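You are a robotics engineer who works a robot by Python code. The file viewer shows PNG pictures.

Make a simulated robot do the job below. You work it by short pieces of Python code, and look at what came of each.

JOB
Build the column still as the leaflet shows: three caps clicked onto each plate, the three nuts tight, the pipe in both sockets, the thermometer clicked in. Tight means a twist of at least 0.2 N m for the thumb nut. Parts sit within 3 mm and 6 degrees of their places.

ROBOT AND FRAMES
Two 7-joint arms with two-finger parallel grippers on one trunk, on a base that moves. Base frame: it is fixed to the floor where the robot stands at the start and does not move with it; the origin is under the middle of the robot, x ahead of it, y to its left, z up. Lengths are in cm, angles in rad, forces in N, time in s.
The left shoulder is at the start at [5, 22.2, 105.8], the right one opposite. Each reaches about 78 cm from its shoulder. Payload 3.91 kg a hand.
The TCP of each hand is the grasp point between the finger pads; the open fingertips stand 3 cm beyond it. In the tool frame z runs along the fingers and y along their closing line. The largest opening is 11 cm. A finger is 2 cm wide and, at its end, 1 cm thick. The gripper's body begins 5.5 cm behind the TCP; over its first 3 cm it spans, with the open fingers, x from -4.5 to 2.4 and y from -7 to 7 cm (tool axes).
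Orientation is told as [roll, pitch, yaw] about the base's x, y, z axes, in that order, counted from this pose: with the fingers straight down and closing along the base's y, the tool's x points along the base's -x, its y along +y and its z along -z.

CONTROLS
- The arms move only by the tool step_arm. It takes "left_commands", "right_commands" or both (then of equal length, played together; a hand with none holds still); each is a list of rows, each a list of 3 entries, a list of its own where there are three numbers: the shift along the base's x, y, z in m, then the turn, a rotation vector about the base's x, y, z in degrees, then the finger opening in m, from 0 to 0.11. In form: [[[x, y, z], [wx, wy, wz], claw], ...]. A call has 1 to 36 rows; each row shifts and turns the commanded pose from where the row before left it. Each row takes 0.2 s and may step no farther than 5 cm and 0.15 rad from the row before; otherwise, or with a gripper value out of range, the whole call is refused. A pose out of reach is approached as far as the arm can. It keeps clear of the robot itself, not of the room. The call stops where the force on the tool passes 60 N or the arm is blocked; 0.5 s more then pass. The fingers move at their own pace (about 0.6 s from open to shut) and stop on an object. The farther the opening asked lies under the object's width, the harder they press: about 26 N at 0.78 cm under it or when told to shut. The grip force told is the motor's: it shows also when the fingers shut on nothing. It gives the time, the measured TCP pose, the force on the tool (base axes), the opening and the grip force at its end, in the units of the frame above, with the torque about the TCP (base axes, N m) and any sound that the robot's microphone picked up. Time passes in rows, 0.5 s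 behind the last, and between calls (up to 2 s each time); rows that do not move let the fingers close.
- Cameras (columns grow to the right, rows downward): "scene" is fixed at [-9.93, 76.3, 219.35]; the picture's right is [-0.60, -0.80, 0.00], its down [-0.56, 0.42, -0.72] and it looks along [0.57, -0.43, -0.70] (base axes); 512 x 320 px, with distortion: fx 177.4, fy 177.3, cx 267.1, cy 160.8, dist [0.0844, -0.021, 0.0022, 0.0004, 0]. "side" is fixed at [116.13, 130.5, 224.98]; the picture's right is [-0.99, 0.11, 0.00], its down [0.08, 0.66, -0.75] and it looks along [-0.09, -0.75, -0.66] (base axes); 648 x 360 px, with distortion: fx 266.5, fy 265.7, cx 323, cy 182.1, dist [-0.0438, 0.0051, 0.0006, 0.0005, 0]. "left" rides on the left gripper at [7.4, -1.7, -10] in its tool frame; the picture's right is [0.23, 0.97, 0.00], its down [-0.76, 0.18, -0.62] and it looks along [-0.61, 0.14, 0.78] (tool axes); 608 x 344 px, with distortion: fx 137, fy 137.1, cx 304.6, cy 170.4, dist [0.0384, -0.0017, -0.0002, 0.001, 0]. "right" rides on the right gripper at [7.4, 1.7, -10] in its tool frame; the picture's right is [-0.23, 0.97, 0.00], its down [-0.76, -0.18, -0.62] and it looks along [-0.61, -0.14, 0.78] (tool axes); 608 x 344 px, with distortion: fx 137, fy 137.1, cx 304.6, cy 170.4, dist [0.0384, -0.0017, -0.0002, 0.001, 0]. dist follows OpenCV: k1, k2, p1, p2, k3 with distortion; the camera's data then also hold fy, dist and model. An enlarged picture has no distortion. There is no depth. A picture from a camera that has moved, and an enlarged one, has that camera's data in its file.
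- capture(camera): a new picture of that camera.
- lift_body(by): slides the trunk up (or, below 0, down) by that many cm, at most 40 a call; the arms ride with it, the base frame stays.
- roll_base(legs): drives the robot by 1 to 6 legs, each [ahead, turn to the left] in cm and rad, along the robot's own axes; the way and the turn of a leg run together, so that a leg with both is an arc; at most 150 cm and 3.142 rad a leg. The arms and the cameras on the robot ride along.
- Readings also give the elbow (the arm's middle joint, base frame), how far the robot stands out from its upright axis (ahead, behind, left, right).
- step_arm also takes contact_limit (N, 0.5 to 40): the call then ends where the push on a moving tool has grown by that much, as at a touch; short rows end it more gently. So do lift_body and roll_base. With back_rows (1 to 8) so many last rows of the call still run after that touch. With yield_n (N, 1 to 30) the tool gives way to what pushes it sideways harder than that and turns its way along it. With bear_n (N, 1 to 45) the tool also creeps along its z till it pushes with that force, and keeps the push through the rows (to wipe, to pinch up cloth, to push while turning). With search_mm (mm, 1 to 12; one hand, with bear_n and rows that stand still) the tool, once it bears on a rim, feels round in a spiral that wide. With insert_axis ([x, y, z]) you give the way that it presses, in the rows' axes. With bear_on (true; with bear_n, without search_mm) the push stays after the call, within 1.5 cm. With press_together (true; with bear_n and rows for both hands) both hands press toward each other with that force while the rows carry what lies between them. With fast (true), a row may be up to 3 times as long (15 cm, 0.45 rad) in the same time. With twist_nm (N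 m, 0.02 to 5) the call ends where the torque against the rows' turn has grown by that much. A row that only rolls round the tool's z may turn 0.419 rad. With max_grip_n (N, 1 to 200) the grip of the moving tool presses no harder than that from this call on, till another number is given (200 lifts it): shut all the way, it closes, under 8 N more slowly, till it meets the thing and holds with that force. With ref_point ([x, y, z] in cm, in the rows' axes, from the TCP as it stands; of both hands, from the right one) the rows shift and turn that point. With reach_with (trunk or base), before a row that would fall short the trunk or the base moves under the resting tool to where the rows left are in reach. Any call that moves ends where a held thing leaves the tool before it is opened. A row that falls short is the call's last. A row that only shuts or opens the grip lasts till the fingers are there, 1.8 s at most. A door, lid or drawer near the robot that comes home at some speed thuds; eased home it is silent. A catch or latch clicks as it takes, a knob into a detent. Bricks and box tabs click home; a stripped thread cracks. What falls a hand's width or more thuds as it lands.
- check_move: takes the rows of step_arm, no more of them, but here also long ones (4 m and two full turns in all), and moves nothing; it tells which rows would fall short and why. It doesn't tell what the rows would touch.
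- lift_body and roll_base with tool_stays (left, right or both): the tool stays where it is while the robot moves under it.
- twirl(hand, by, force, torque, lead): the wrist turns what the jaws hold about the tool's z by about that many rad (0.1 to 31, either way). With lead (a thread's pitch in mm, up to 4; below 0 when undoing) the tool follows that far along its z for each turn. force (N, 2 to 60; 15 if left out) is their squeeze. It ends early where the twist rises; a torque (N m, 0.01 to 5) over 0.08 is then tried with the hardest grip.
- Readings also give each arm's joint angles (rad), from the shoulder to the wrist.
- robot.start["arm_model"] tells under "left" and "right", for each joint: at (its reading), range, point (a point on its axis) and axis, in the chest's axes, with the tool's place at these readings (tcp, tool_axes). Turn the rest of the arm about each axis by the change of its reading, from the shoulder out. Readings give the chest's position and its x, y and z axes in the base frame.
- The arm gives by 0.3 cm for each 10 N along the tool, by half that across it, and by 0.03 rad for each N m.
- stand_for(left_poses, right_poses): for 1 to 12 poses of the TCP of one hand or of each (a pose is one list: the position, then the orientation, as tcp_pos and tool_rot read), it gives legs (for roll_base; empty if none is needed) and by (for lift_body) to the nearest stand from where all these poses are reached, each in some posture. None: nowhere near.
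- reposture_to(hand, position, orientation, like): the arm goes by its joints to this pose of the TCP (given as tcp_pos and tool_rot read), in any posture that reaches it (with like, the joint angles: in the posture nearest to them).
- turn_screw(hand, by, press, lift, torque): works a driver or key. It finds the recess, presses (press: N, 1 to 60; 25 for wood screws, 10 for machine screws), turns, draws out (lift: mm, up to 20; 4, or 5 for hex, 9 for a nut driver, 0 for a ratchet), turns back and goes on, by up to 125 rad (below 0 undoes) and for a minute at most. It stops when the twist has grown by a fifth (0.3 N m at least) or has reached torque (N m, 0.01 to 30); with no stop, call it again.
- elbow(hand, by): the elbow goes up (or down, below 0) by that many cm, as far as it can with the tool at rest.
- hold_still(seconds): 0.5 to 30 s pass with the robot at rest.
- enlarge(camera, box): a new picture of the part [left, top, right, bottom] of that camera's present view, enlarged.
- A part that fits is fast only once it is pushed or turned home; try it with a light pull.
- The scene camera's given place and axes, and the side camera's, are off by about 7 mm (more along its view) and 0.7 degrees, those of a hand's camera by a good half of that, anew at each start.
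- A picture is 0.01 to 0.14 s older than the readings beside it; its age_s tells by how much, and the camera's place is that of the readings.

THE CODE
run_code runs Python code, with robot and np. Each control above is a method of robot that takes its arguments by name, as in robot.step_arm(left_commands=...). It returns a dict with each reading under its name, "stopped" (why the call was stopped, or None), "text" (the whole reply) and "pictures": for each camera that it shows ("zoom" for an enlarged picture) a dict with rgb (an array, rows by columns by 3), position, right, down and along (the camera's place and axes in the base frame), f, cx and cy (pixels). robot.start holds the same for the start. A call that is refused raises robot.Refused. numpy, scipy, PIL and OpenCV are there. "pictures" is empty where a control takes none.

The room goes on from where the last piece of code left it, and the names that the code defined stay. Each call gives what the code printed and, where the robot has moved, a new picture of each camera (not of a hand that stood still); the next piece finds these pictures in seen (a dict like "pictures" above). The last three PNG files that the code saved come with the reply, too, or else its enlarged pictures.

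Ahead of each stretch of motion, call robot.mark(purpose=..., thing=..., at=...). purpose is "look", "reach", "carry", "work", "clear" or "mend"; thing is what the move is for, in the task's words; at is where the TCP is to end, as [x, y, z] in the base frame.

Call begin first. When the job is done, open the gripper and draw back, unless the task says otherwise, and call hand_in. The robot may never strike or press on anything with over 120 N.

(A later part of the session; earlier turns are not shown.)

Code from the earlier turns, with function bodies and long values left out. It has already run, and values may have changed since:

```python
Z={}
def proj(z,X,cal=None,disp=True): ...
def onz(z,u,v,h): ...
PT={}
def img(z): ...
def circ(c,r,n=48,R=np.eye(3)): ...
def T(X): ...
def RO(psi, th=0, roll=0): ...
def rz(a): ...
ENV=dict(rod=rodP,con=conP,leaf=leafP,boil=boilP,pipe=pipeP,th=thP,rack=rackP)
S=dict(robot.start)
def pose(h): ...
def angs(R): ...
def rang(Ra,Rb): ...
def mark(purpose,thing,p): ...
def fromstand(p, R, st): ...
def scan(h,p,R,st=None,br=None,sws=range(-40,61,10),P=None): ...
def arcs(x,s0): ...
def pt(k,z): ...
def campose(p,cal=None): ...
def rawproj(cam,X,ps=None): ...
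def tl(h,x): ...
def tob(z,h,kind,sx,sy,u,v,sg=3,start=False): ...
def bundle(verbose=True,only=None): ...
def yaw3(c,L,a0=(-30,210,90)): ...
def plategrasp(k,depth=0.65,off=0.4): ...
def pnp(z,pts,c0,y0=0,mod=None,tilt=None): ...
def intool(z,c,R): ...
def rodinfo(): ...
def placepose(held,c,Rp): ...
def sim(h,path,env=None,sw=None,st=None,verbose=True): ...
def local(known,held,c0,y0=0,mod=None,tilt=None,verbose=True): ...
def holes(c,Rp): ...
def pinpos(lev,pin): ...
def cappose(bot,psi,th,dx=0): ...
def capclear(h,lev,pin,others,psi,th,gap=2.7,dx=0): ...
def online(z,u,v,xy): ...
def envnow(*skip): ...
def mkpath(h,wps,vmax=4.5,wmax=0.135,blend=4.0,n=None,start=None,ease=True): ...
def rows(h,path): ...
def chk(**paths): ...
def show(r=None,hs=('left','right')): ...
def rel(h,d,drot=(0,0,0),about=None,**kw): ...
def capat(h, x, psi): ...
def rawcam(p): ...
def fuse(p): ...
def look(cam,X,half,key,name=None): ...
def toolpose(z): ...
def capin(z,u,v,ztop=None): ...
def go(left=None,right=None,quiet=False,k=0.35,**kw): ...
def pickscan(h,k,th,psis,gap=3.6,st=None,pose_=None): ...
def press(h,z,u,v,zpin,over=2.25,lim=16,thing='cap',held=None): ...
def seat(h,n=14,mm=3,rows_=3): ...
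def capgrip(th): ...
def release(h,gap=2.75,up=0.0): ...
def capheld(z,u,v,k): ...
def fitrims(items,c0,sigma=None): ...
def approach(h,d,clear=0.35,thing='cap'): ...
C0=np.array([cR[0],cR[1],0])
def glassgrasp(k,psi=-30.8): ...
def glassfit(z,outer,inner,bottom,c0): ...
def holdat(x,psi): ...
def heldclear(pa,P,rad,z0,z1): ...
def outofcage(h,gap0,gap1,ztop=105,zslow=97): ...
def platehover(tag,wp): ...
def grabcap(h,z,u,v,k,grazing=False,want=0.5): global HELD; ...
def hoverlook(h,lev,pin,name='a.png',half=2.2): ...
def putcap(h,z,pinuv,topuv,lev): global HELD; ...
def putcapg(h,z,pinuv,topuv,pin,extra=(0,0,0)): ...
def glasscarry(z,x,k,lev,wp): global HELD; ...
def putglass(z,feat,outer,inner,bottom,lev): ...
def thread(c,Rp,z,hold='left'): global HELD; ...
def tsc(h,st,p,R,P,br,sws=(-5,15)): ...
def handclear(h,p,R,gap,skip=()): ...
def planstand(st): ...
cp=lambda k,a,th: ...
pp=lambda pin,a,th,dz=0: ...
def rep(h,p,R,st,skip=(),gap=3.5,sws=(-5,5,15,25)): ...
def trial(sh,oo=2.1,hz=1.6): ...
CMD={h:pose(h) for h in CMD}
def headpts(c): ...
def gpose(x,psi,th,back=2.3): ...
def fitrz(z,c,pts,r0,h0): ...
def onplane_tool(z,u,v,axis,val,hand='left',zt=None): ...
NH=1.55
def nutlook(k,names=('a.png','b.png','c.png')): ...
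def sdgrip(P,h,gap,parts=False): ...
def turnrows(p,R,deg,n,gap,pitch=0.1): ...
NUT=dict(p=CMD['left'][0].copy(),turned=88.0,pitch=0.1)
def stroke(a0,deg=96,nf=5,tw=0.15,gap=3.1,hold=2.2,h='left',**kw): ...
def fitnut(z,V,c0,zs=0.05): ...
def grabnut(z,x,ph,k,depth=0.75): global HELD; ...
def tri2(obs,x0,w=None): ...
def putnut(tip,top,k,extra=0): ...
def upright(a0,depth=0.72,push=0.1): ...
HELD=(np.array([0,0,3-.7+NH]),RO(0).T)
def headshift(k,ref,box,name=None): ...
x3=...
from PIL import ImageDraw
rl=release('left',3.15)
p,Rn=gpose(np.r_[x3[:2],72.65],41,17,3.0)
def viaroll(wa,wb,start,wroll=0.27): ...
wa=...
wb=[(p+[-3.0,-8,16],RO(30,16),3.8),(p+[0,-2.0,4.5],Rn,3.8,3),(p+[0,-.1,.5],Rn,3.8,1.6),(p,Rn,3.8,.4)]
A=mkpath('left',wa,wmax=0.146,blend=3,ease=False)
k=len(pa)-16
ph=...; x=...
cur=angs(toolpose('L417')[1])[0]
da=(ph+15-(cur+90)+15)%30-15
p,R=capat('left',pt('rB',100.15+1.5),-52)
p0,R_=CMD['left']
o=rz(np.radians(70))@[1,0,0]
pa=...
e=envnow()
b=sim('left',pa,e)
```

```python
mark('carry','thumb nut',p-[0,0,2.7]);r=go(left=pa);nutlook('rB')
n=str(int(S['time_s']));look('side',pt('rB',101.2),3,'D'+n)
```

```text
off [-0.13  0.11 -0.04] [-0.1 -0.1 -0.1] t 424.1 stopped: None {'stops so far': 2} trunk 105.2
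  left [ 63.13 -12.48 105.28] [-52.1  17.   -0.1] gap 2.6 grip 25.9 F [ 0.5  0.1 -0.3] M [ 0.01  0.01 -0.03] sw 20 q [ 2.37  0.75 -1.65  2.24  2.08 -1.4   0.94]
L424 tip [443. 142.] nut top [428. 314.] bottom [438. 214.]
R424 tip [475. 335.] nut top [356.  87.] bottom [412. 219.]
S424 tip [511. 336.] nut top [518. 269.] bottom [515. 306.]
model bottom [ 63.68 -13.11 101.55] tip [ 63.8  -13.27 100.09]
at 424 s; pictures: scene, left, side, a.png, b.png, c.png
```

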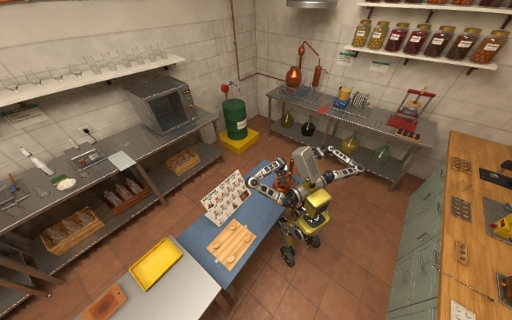

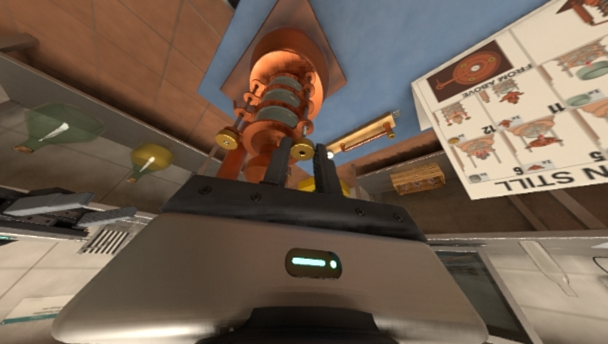

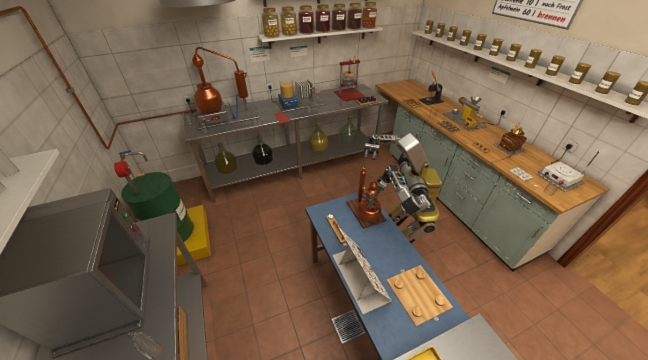

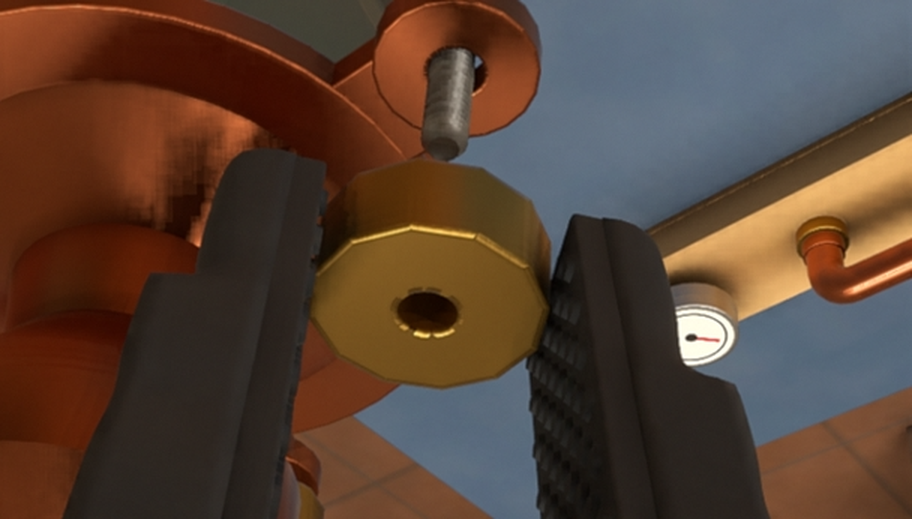

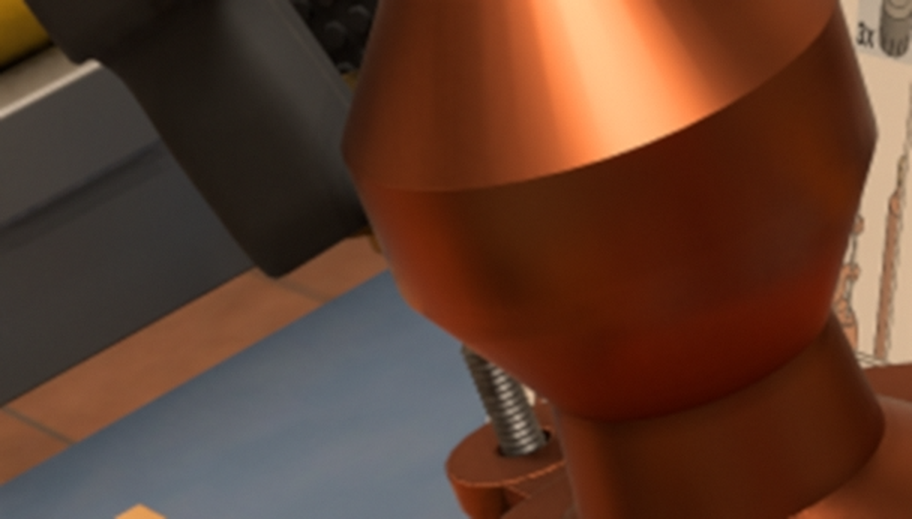

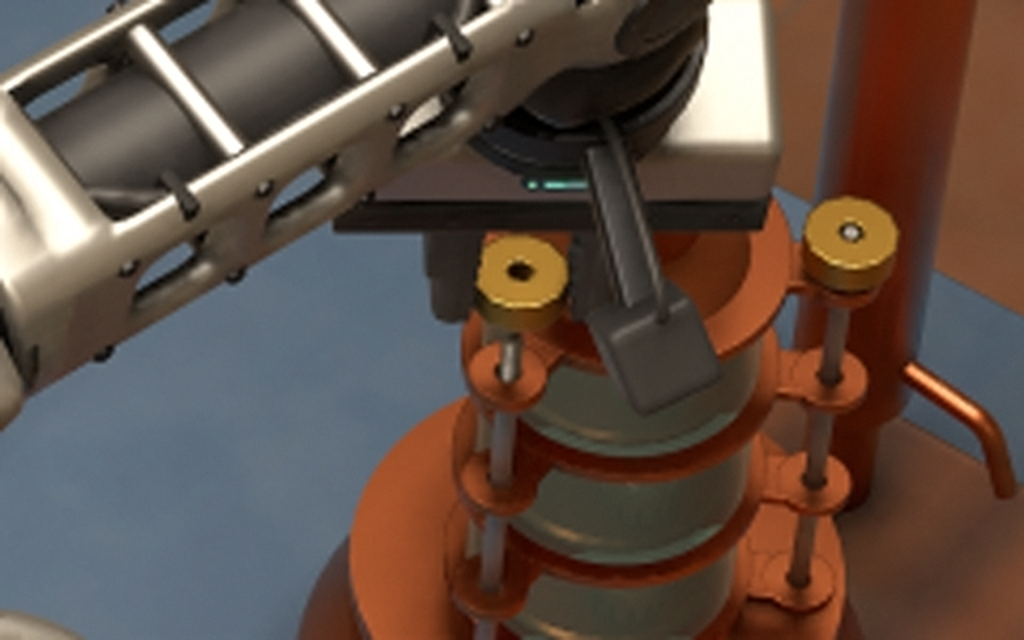

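```python
z='L424';t,Rt=toolpose(z);top=t+Rt@(HELD[0]+HELD[1]@[0,0,NH])
print('tip L',onz(z,443,150,100.1).round(2),'base L',onz(z,450,68,98.6).round(2),'R',online('R424',524,447,PT['rB']).round(2),online('R424',484,362,PT['rB']).round(2),'PT',PT['rB'].round(2))
x,ph=fitnut(z,[(312,274),(351,239),(411,225),(477,232),(529,266),(550,306),(536,347),(497,376),(444,388),(384,378),(335,352)],top-[0,0,.07],zs=0.15)
print('model top',top.round(2),'hole',onz(z,427,311,top[2]).round(2))
print('scene: tip',onz('S424',512,339,100.1).round(2),'nut',onz('S424',520,271,top[2]).round(2))
img('D424').save('a.png');print(proj('D424',PT['rB']),proj('D424',top))
```

```text
tip L [ 63.89 -13.36 100.1 ] base L [ 63.84 -13.33  98.6 ] R [ 63.83 -13.29  98.62] [ 63.77 -13.27  99.76] PT [ 63.8  -13.27 100.09]
nut [ 63.78 -13.22 102.93] corner phase 26.7 res 1.0
model top [ 63.68 -13.11 103.1 ] hole [ 63.63 -13.09 103.1 ]
scene: tip [ 63.71 -13.19 100.1 ] nut [ 63.59 -13.07 103.1 ]
[479.158 292.679] [498.145 224.529]
at 424 s; pictures: a.png
```

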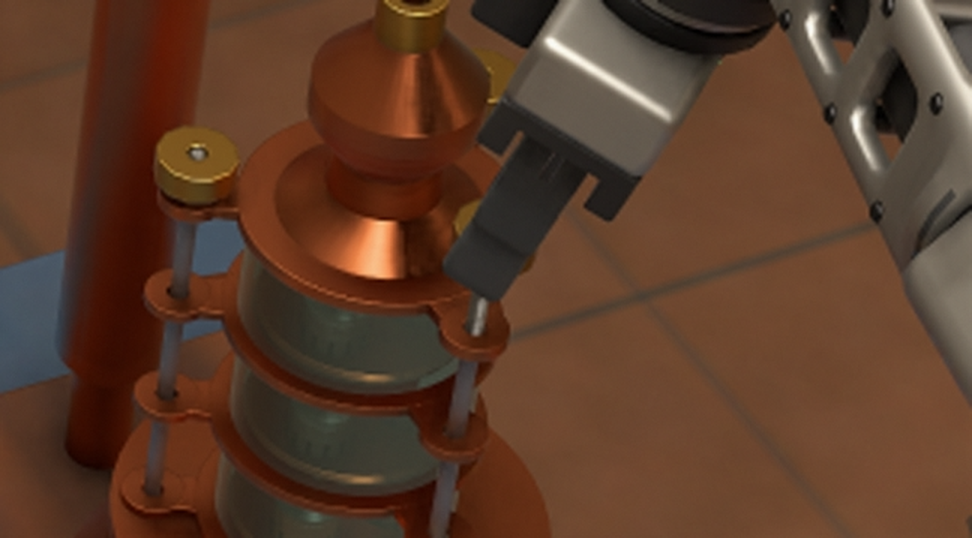

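```python
p0,R=CMD['left'];h=np.array([.15,-.17,0]);dz=1.45
pa=[(p0+h*.7-[0,0,dz*.35],R,0),(p0+h-[0,0,dz*.7],R,0)]+[(p0+h-[0,0,dz+s],R,0) for s in(-.2,0,.2,.4,.6,.8,.95,1.1,1.25,1.4,1.55)]
mark('work','thumb nut',p0+h-[0,0,dz+1.5]);z0=pose('left')[0][2];r=go(left=pa,contact_limit=4);print('went on by',(z0-pose('left')[0][2]-dz).round(2))
nutlook('rB',('a.png',None,'c.png'))
```

```text
off [-0.09  0.11  1.43] [ 0.  -0.  -0.1] t 425.8 stopped: stopped in row 6 (left hand): the force on the tool changed by as much as was asked; the commanded pose now lies on the row's line, as far along as the tool got {'stops so far': 2, 'stopped in row 6 (left hand)': "the force on the tool changed by as much as was asked; the commanded pose now lies on the row's line, as far along as the tool got"} trunk 105.2
  left [ 63.28 -12.62 103.74] [-52.1  16.8  -0.1] gap 2.6 grip 25.8 F [-0.3  1.3 -1. ] M [0.04 0.03 0.02] sw 20 q [ 2.34  0.75 -1.67  2.27  2.04 -1.38  0.96]
went on by 0.09
L425 tip [433. 174.] nut top [424. 283.] bottom [436. 168.]
R425 tip [476. 335.] nut top [427. 216.] bottom [479. 341.]
S425 tip [511. 336.] nut top [514. 301.] bottom [510. 338.]
model bottom [ 63.81 -13.26 100.  ] tip [ 63.8  -13.27 100.09]
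at 426 s; pictures: scene, left, side, a.png, c.png
```

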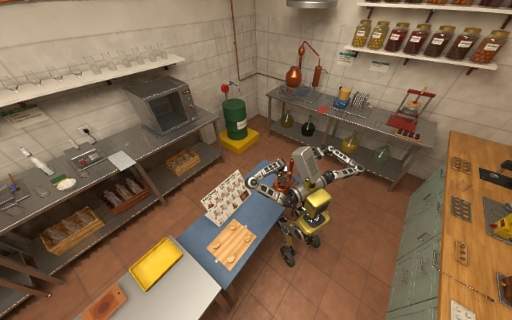

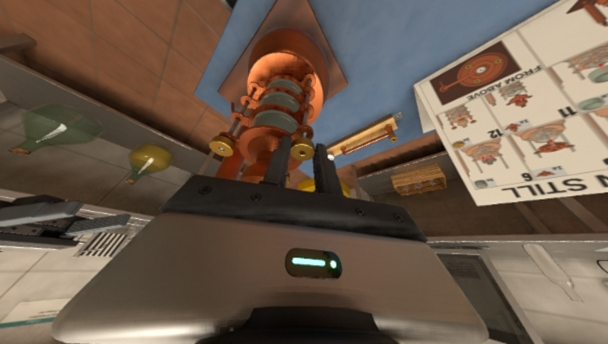

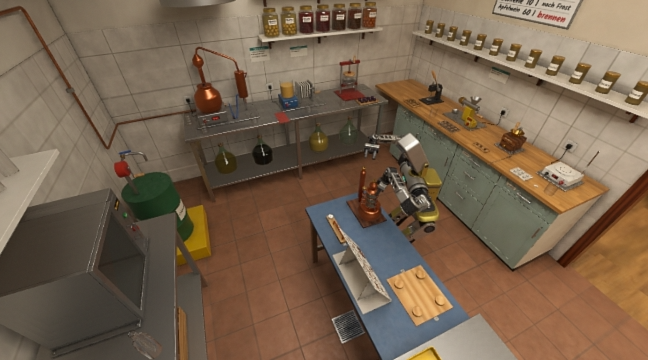

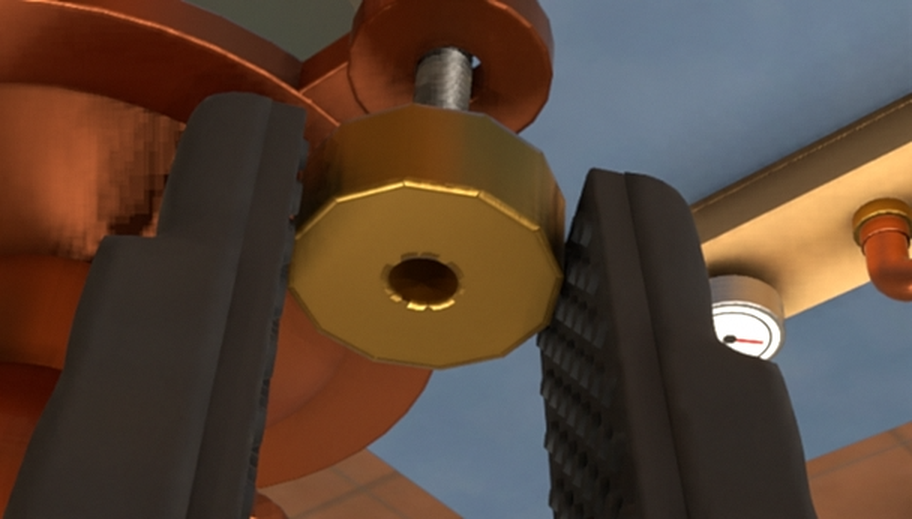

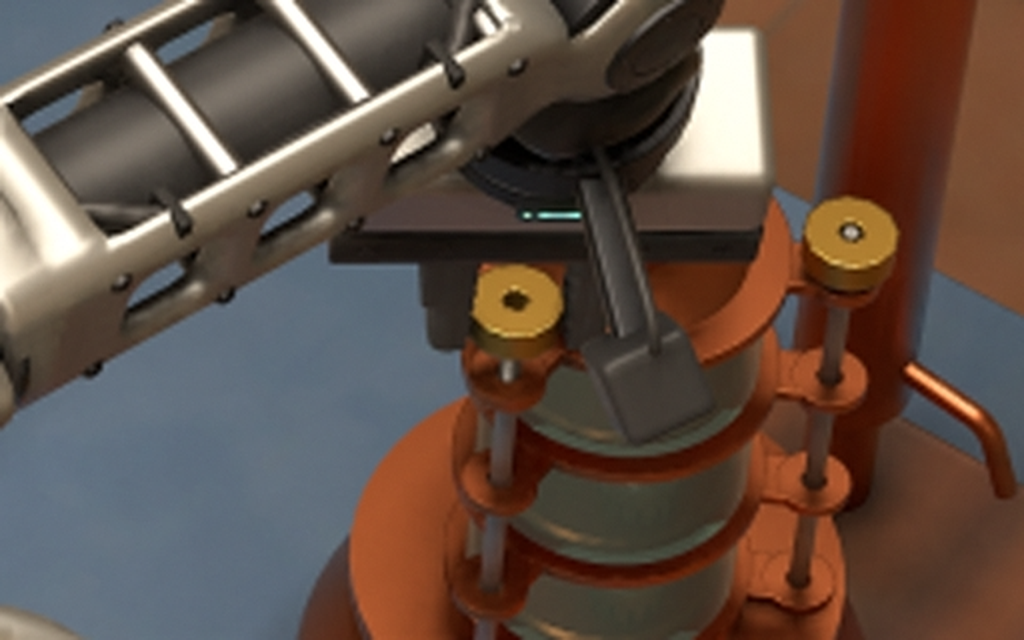

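```python
look('right',pt('rB',100.2),2,'R425b','a.png');look('side',pt('rB',100.5),3,'D425','b.png')
t,Rt=toolpose('L425');b=t+Rt@HELD[0]
for z in('R425b','D425'): print(z,'tip',proj(z,PT['rB']).round(),'bottom',proj(z,b).round(),'top',proj(z,b+[0,0,NH]).round())
im=img('R425b');d=ImageDraw.Draw(im)
for r_,h_ in((.72,0),(1.346,.52)):
    for q in proj('R425b',circ(b+[0,0,h_],r_,36)): d.ellipse([q[0]-1,q[1]-1,q[0]+1,q[1]+1],fill=(0,255,0))
im.save('c.png')
```

```text
R425b tip [441. 244.] bottom [445. 251.] top [390. 117.]
D425 tip [479. 282.] bottom [478. 284.] top [485. 248.]
at 426 s; pictures: a.png, b.png, c.png
```

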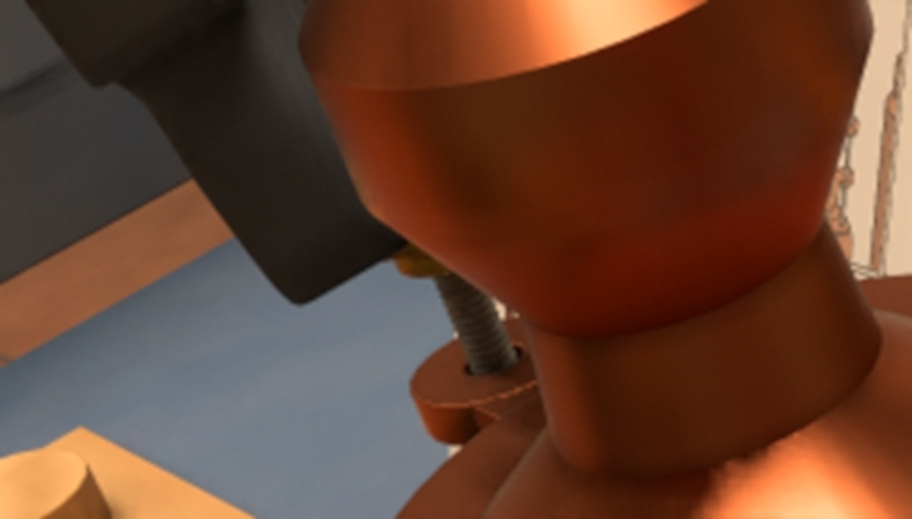

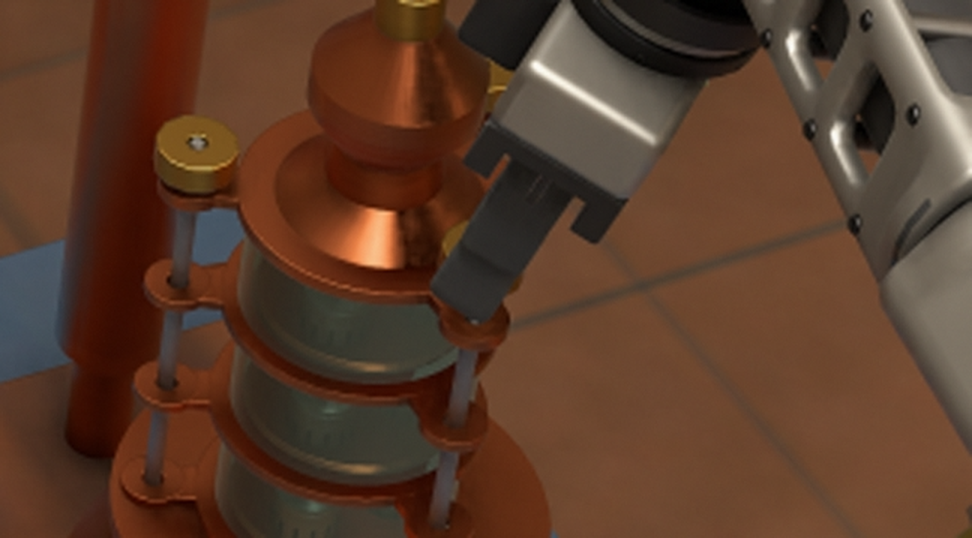

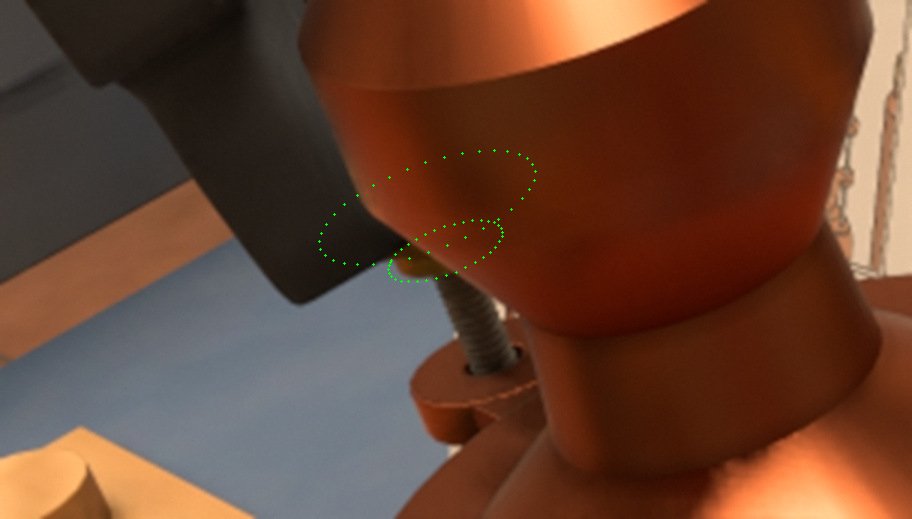

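```python
p0,R=CMD['left'];h=-R[:,1]*0.03;h[2]=0
pa=[(p0+h-[0,0,s],R,0) for s in(.05,.15,.3,.5,.7,.85,1.0,1.15,1.3,1.45)]
r=go(left=pa,contact_limit=6);print('went on by',(z0-pose('left')[0][2]-dz).round(2))
nutlook('rB',('a.png','b.png',None))
```

```text
off [-0.07  0.08  0.56] [ 0.1  0.1 -0. ] t 428.3 stopped: stopped in row 10 (left hand): the force on the tool changed by as much as was asked; the commanded pose now lies on the row's line, as far along as the tool got {'stops so far': 2, 'stopped in row 10 (left hand)': "the force on the tool changed by as much as was asked; the commanded pose now lies on the row's line, as far along as the tool got"} trunk 105.2
  left [ 63.18 -12.56 102.85] [-52.1  16.7  -0.1] gap 2.6 grip 25.5 F [-1.7  2.6 -0.2] M [0.1  0.01 0.01] sw 20 q [ 2.32  0.75 -1.68  2.29  2.01 -1.36  0.98]
went on by 0.98
L428 tip [422. 197.] nut top [419. 241.] bottom [432. 105.]
R428 tip [476. 337.] nut top [449. 293.] bottom [499. 413.]
S428 tip [511. 336.] nut top [513. 325.] bottom [510. 362.]
model bottom [ 63.72 -13.19  99.12] tip [ 63.8  -13.27 100.09]
at 428 s; pictures: scene, left, side, a.png, b.png
```

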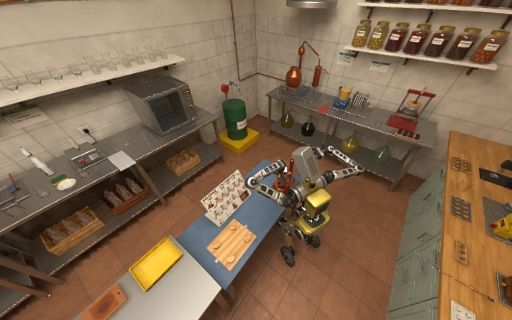

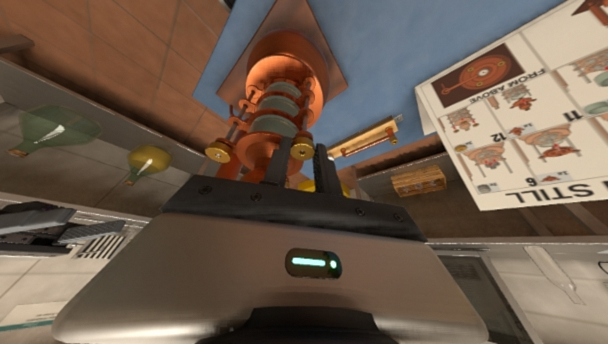

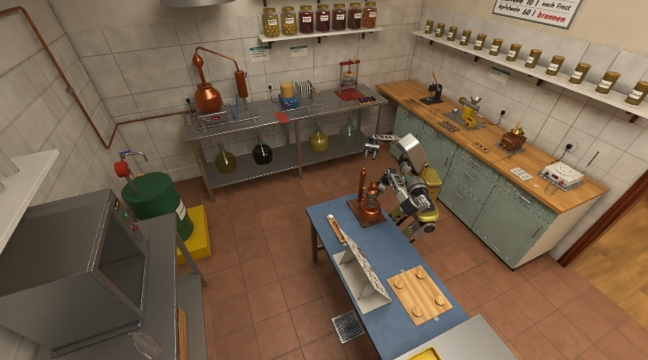

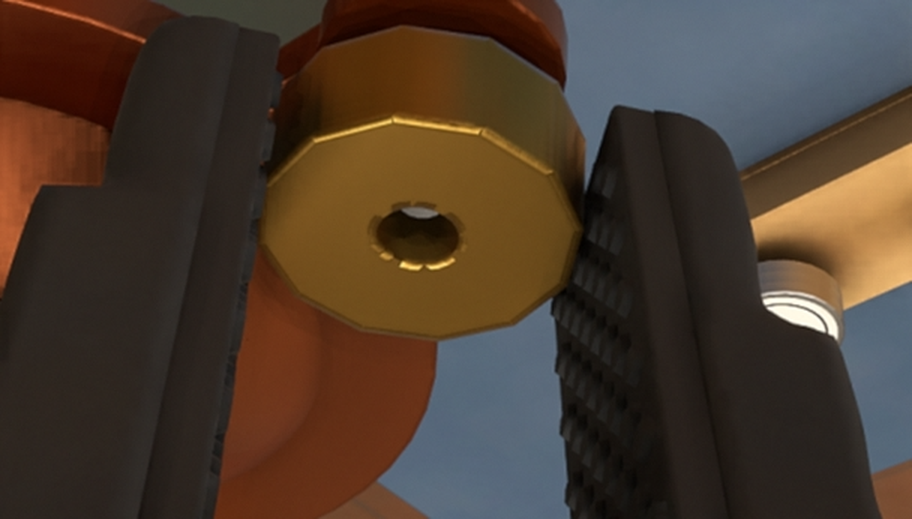

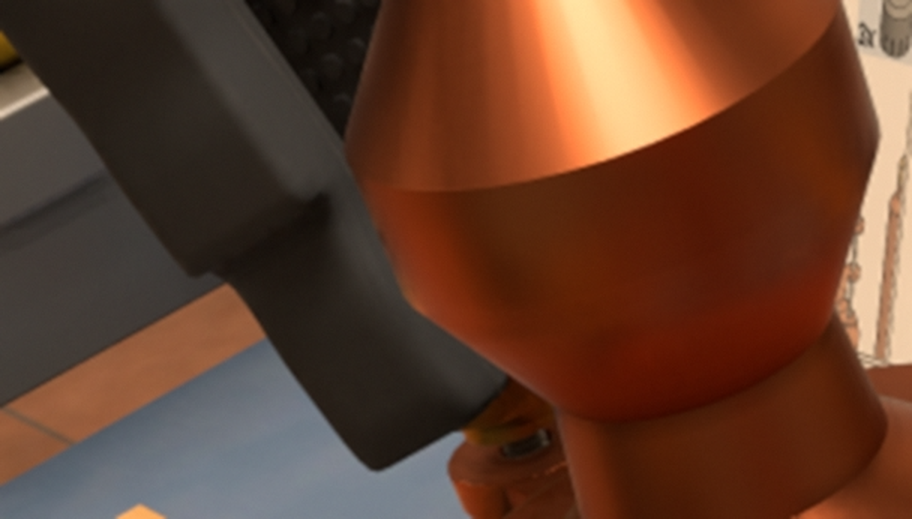

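```python
pa=upright(-45,depth=0.85)
if chk(left=pa):
    r=go(left=pa,twist_nm=0.2);NUT['turned']=90;HELD=(np.array([0,0,3-.7+NH]),RO(0).T);nutlook('rB',('a.png',None,'c.png'))
```

```text
clear 0.69 axis [ 63.71 -13.24 102.88]
every row is in reach
off [-0.11 -0.21 -0.02] [-0.3  0.3 -0.1] t 432.0 stopped: None {'stops so far': 2} trunk 105.5
  left [ 63.6  -13.45 102.73] [-135.1    0.5   -0. ] gap 2.63 grip 15.4 F [-1.8 -1.7  3. ] M [-0.01  0.01  0.05] sw 9 q [ 2.04  0.61 -1.48  2.07  2.09 -1.68 -0.48]
L432 tip [415. 249.] nut top [423. 283.] bottom [425. 190.]
R432 tip [478. 345.] nut top [472. 320.] bottom [523. 446.]
S432 tip [511. 336.] nut top [515. 325.] bottom [512. 362.]
model bottom [ 63.78 -13.41  98.88] tip [ 63.8  -13.27 100.09]
at 432 s; pictures: scene, left, side, a.png, c.png
```

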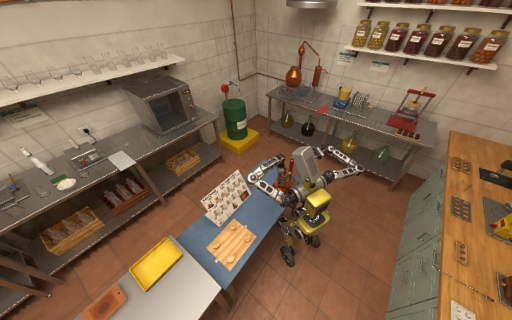

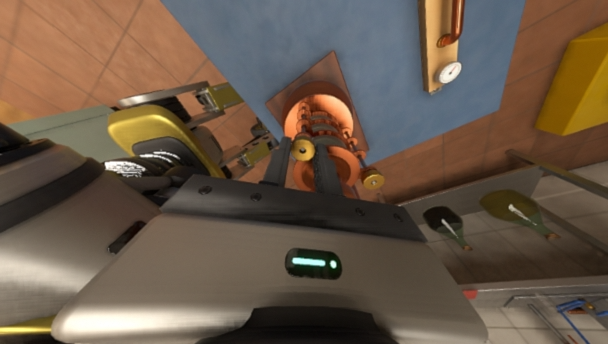

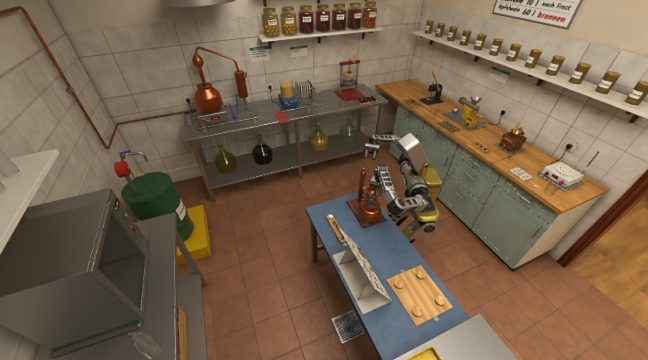

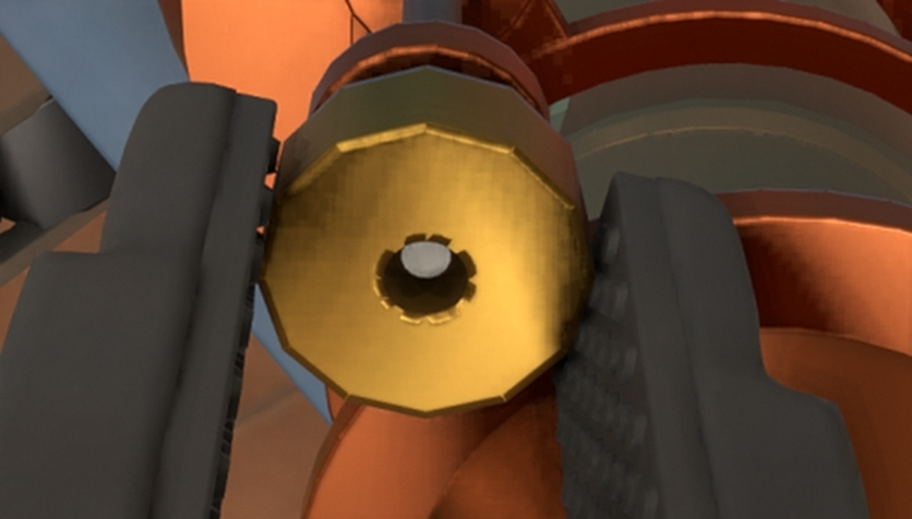

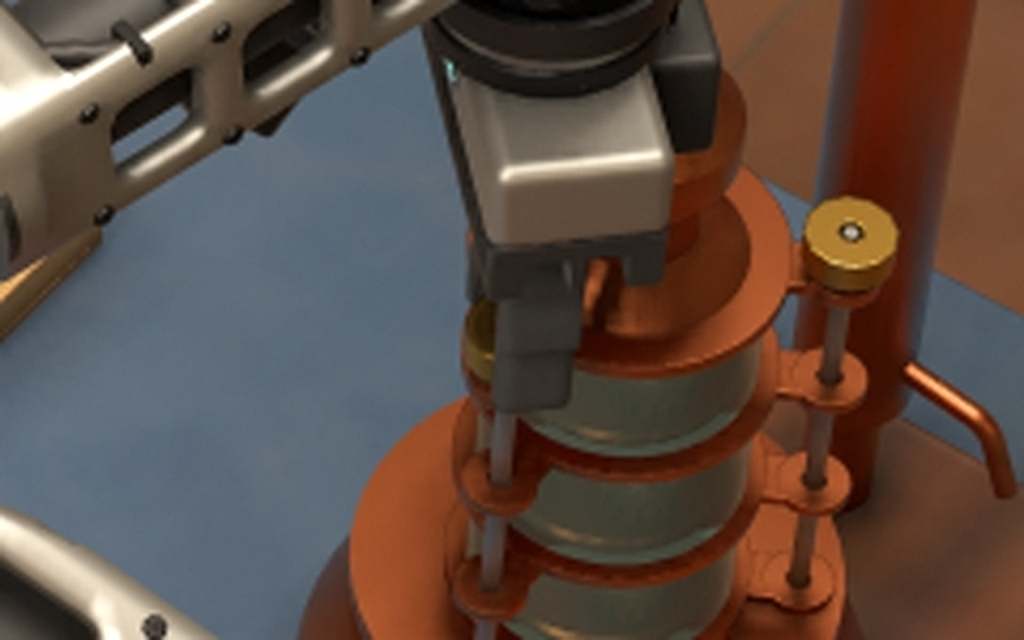

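```python
NUT['p']=np.array([63.68,-13.29,102.82])
for i in range(17):
    r=stroke(-43,94,nf=4,hold=2.15)
    if r['stopped'] or np.linalg.norm(S['left_wrist_force'])>8 or T(S['left_wrist_torque'])[2]>0.13: break
nutlook('rB',('a.png','b.png','c.png'))
```

```text
t 435.5 did 94 total 184 [ 63.64 -13.42 102.71] gap 2.62 grip 15.6 F [-0.5  1.5  0.2] M [0.08 0.01 0.  ] None None
t 438.8 did 94 total 278 [ 63.6  -13.46 102.68] gap 2.59 grip 13.2 F [-5.   1.1  0.4] M [-0.    0.07  0.02] None None
t 442.6 did 94 total 372 [ 63.79 -13.32 102.57] gap 2.57 grip 12.1 F [-2.4  1.2  0.2] M [0.02 0.09 0.07] None None
t 446.0 did 94 total 466 [ 63.8  -13.33 102.57] gap 2.47 grip 9.6 F [-4.2  1.5  1.8] M [0.07 0.11 0.03] None None
t 449.6 did 94 total 560 [ 63.84 -13.29 102.53] gap 2.46 grip 9.9 F [-0.4  3.1  0.1] M [0.04 0.09 0.01] None None
t 452.6 did 94 total 654 [ 63.71 -13.25 102.58] gap 2.46 grip 9.4 F [-3.1  3.   0.5] M [0.1  0.01 0.02] None None
t 455.8 did 94 total 748 [ 63.69 -13.26 102.55] gap 2.46 grip 10.0 F [-2.4  1.7 -0.1] M [ 0.03 -0.02  0.01] None None
t 459.1 did 94 total 842 [ 63.66 -13.31 102.47] gap 2.46 grip 9.3 F [-0.8  3.   0.3] M [ 0.01 -0.03  0.03] None None
t 462.5 did 94 total 936 [ 63.65 -13.32 102.44] gap 2.46 grip 9.4 F [-3.5  2.2 -0.4] M [0.01 0.03 0.02] None None
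t 465.8 did 94 total 1031 [ 63.77 -13.34 102.44] gap 2.47 grip 8.7 F [-3.9  1.4  0.3] M [-0.03  0.11  0.03] None None
t 469.7 did 94 total 1125 [ 63.78 -13.32 102.4 ] gap 2.46 grip 9.1 F [-1.4  1.1 -0.3] M [0.12 0.09 0.01] None None
t 472.9 did 94 total 1219 [ 63.8  -13.3  102.39] gap 2.46 grip 10.3 F [-1.4  2.5 -0.6] M [-0.01 -0.02  0.02] None None
t 476.1 did 94 total 1313 [ 63.74 -13.27 102.14] gap 2.47 grip 9.1 F [-0.   5.1  1.3] M [ 0.05 -0.08 -0.01] None None
t 479.8 did 94 total 1407 [ 63.75 -13.26 102.13] gap 2.46 grip 9.2 F [-1.4  0.5  0. ] M [-0.02  0.03  0.11] None None
t 483.0 did 94 total 1501 [ 63.6  -13.32 102.43] gap 2.47 grip 10.0 F [-0.4  3.2 -0.5] M [ 0.11 -0.02  0.09] None None
t 486.5 did 94 total 1595 [ 63.7  -13.24 102.34] gap 2.46 grip 9.3 F [-2.   1.9  0.8] M [0.02 0.06 0.14] None None
L486 tip [412. 266.] nut top [418. 249.] bottom [420. 143.]
R486 tip [469. 334.] nut top [477. 340.] bottom [528. 463.]
S486 tip [511. 336.] nut top [508. 338.] bottom [505. 375.]
model bottom [ 63.87 -13.25  98.43] tip [ 63.8  -13.27 100.09]
at 486 s; pictures: scene, left, side, a.png, b.png, c.png
```

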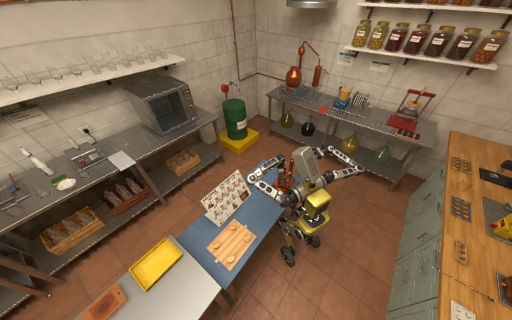

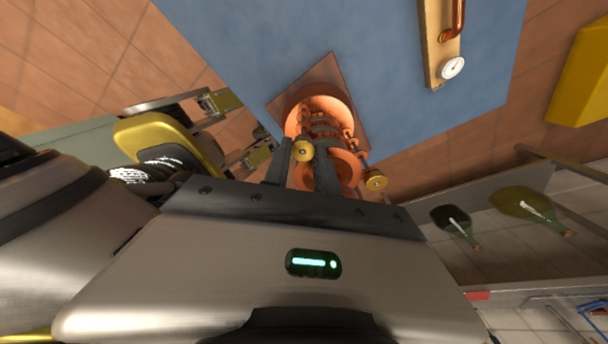

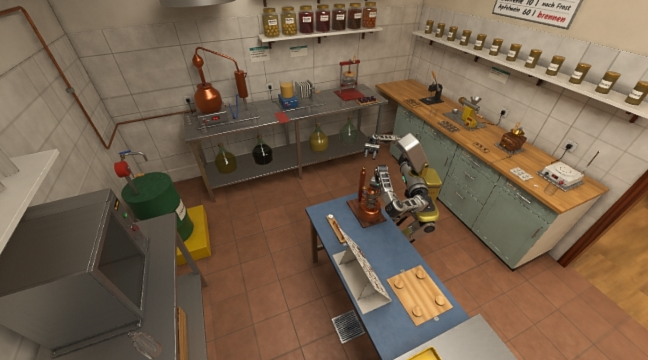

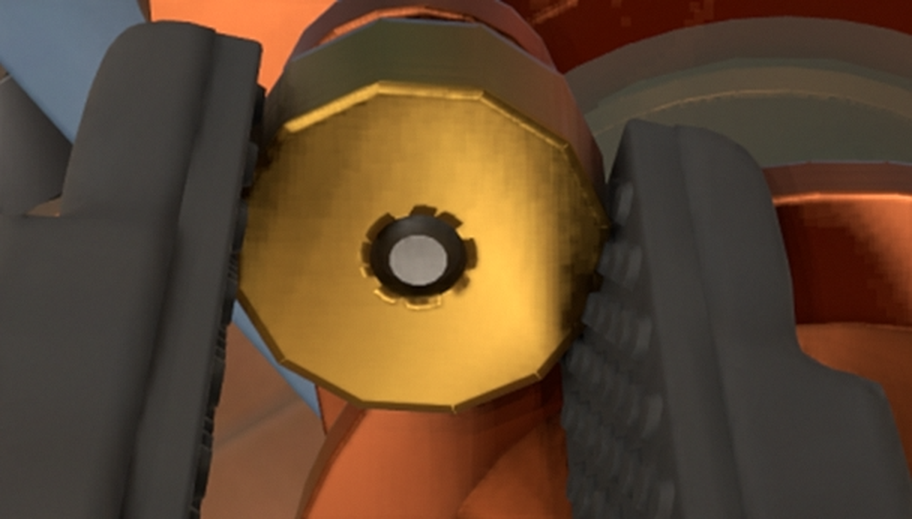

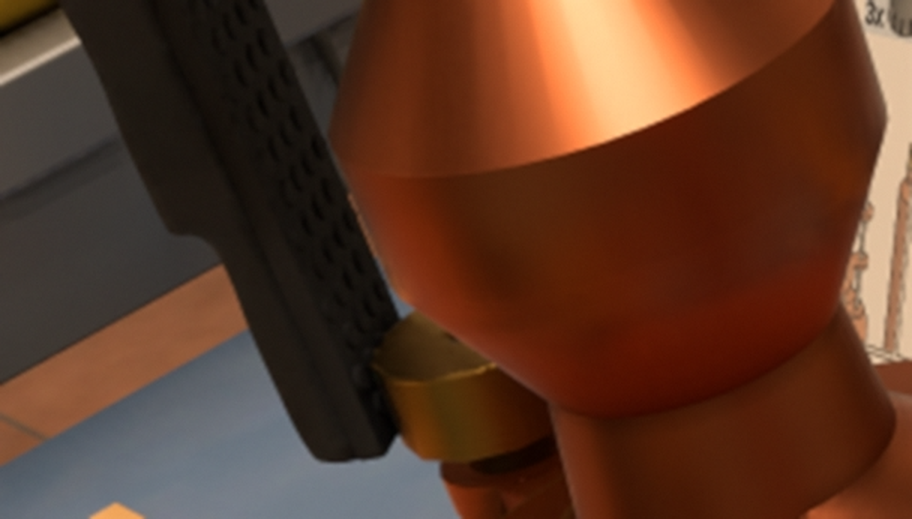

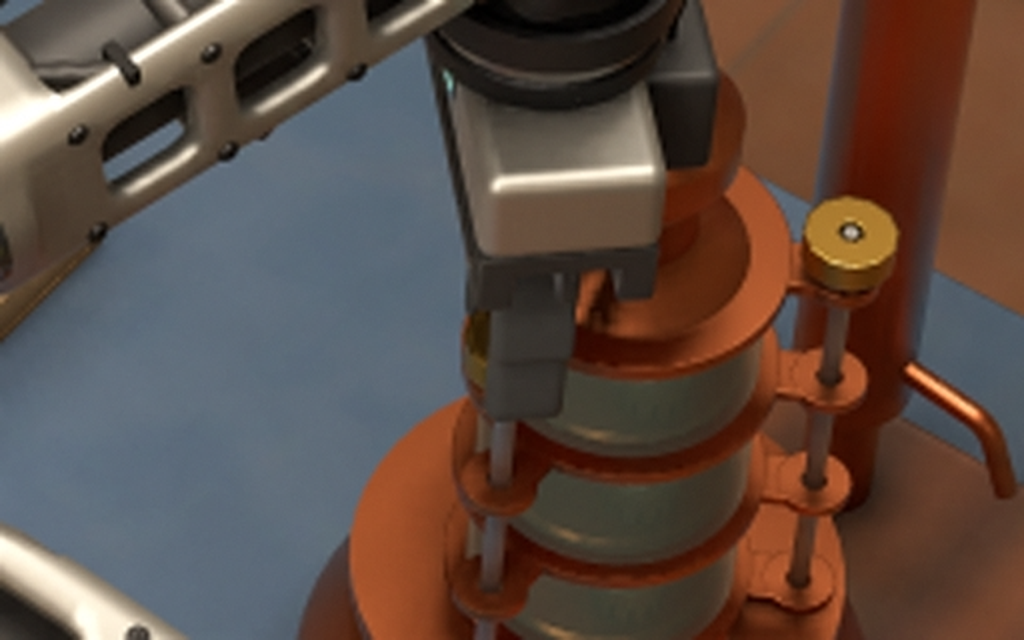

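```python
def tighten(a0,tw=0.3,deg=90,nf=6,back=True,h='left'):
    pc,Rc=CMD[h];p=NUT['p'].copy();R1=RO(a0)
    if back:
        b=(a0-angs(Rc)[0])%360;nb=max(1,int(np.ceil(b/23.9)))
        go(**{h:[(pc,Rc,3.1)]+turnrows(pc,Rc,b,nb,3.1,0)+[(p,R1,3.1)]},quiet=True,k=0)
    m0=T(S[h+'_wrist_torque'])[2]
    r=go(**{h:[(p,R1,0)]+turnrows(p,R1,-deg,nf,0,0.1)},twist_nm=tw,quiet=True,k=0);m,M=pose(h);did=(a0-angs(M)[0]+90)%360-90;NUT['turned']+=did;NUT['p'][2]-=.1*did/360
    print('t',r['time_s'],'did %.0f total %.0f'%(did,NUT['turned']),m.round(2),'gap',S[h+'_finger_gap'],'F',T(S[h+'_wrist_force']).round(1),'M',T(S[h+'_wrist_torque']).round(2),'free %.2f'%m0,r['stopped'],r.get('heard'))
    return r
NUT['p']=np.array([63.68,-13.26,102.42])
for i in range(3):
    r=tighten(-46)
    if r['stopped'] or T(S['left_wrist_torque'])[2]>0.28: break
nutlook('rB',('a.png',None,'c.png'));look('right',C0+[0,0,102],7,'Rt1');Z['Rt1']['up']=2;img('Rt1').save('b.png')
```

```text
t 490.4 did 46 total 1641 [ 63.72 -13.29 102.32] gap 2.42 F [ 0.1 -0.4  0.6] M [ 0.02 -0.03 -0.08] free -0.01 stopped in row 5 (left hand): the torque grew by the amount asked; the commanded pose is now the measured one None
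L490 tip [435. 266.] nut top [436. 257.] bottom [438. 164.]
R490 tip [484. 334.] nut top [490. 344.] bottom [539. 461.]
S490 tip [511. 336.] nut top [511. 339.] bottom [507. 376.]
model bottom [ 63.82 -13.28  98.4 ] tip [ 63.8  -13.27 100.09]
at 490 s; pictures: scene, left, side, a.png, c.png, b.png
```

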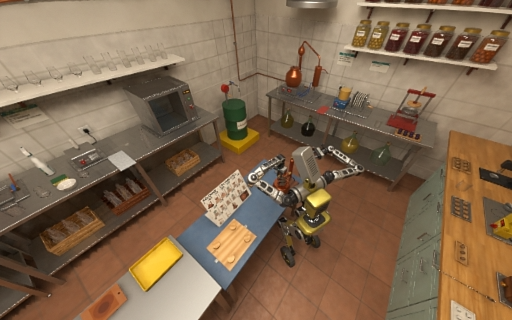

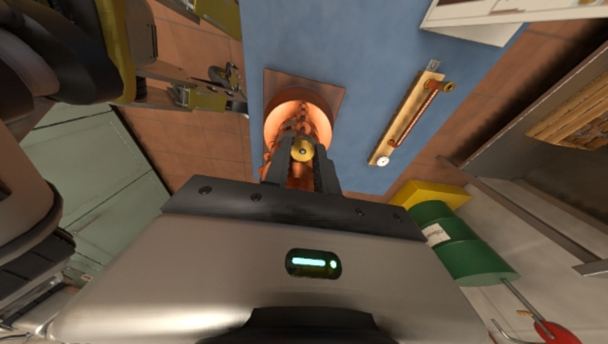

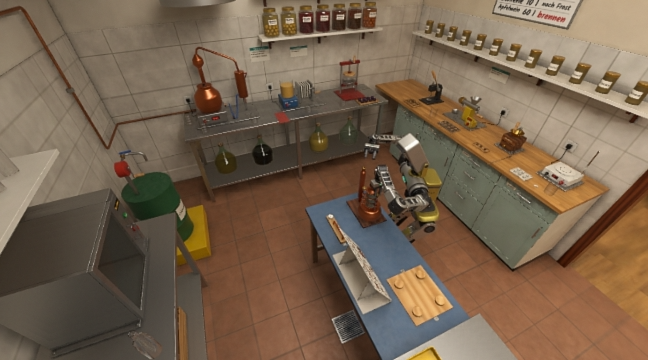

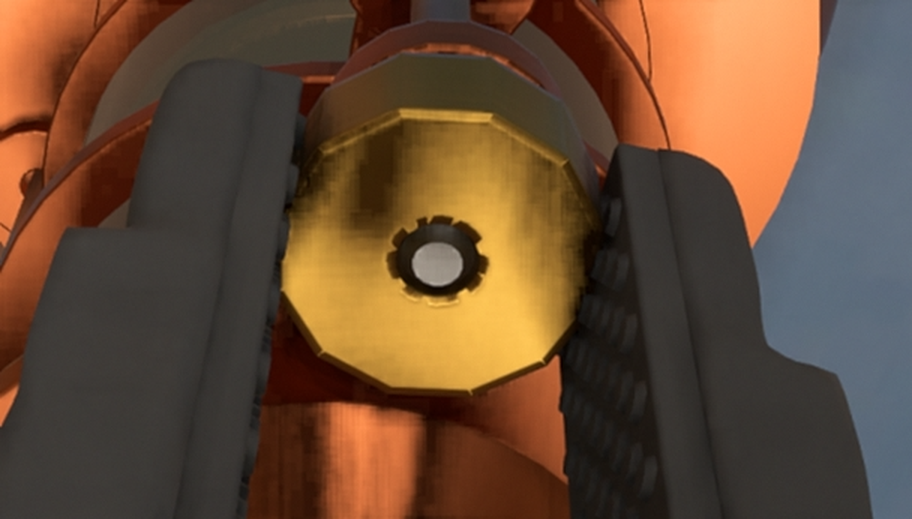

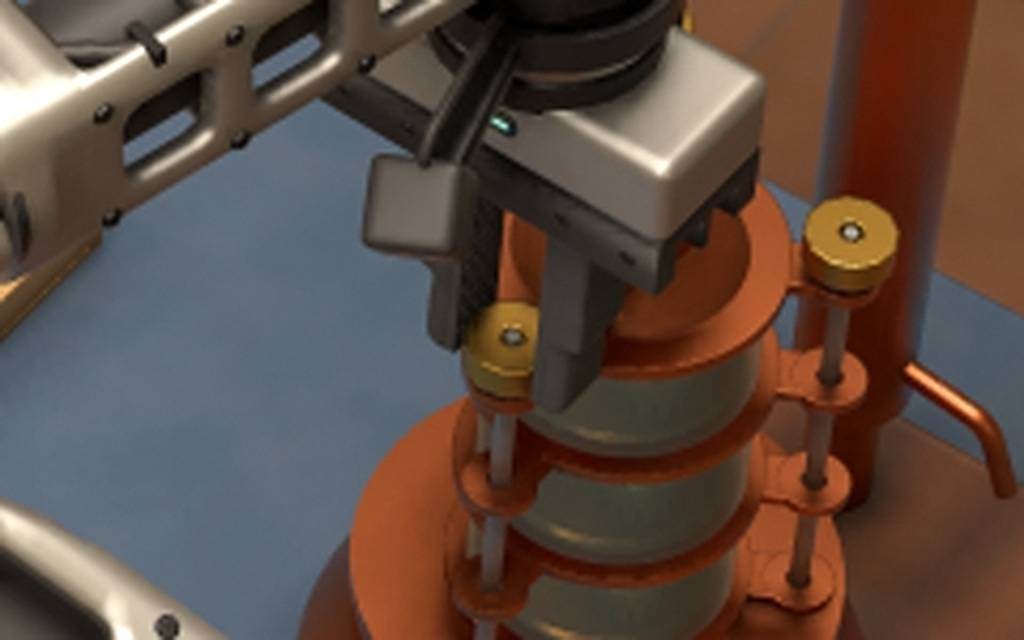

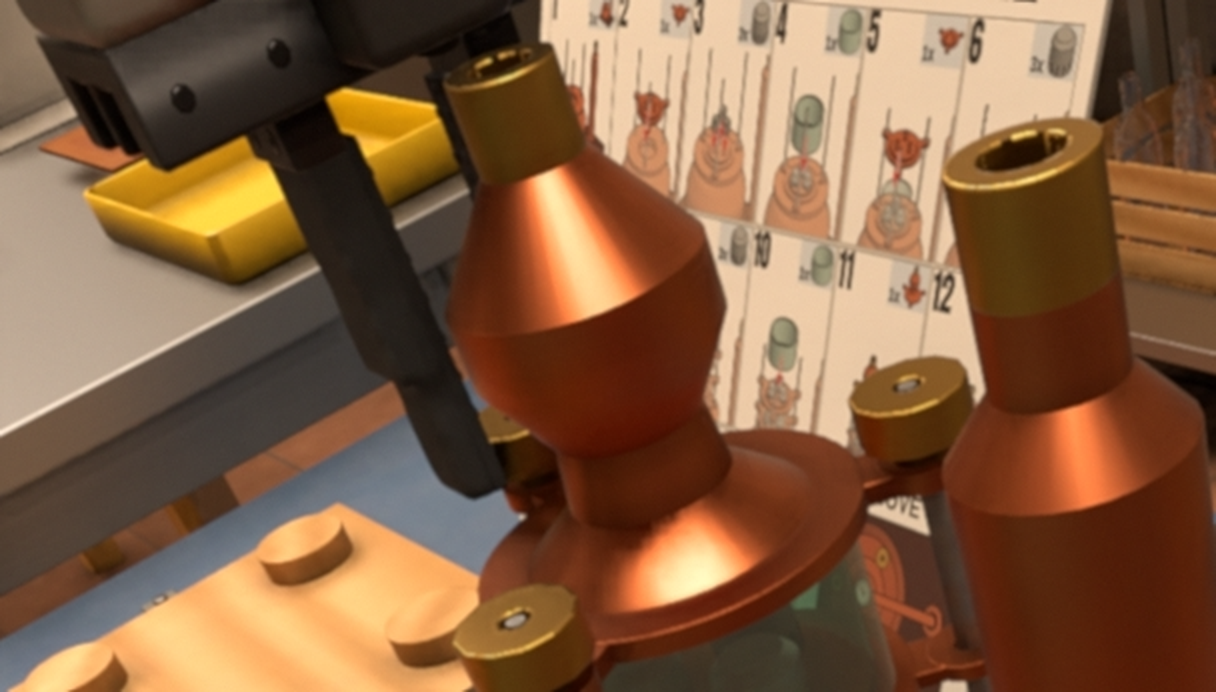

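```python
def nudge(deg=4,n=4,tw=0.55,h='left'):
    p,R=CMD[h];a=angs(pose(h)[1])[0];r=go(**{h:turnrows(p,R,-deg,n,0,0.1)},twist_nm=tw,quiet=True,k=0)
    print('t',r['time_s'],'turned %.1f'%((a-angs(pose(h)[1])[0]+90)%360-90),'F',T(S[h+'_wrist_force']).round(1),'M',T(S[h+'_wrist_torque']).round(2),r['stopped'],r.get('heard'));return r
r=nudge(5)
print([robot.capture(camera='left').get('left_wrist_torque') for i in range(3)])
```

```text
t 491.7 turned 3.5 F [0.6 0.  0. ] M [-0.04  0.01  0.39] None None
[None, None, None]
at 492 s; pictures: scene, left, side
```

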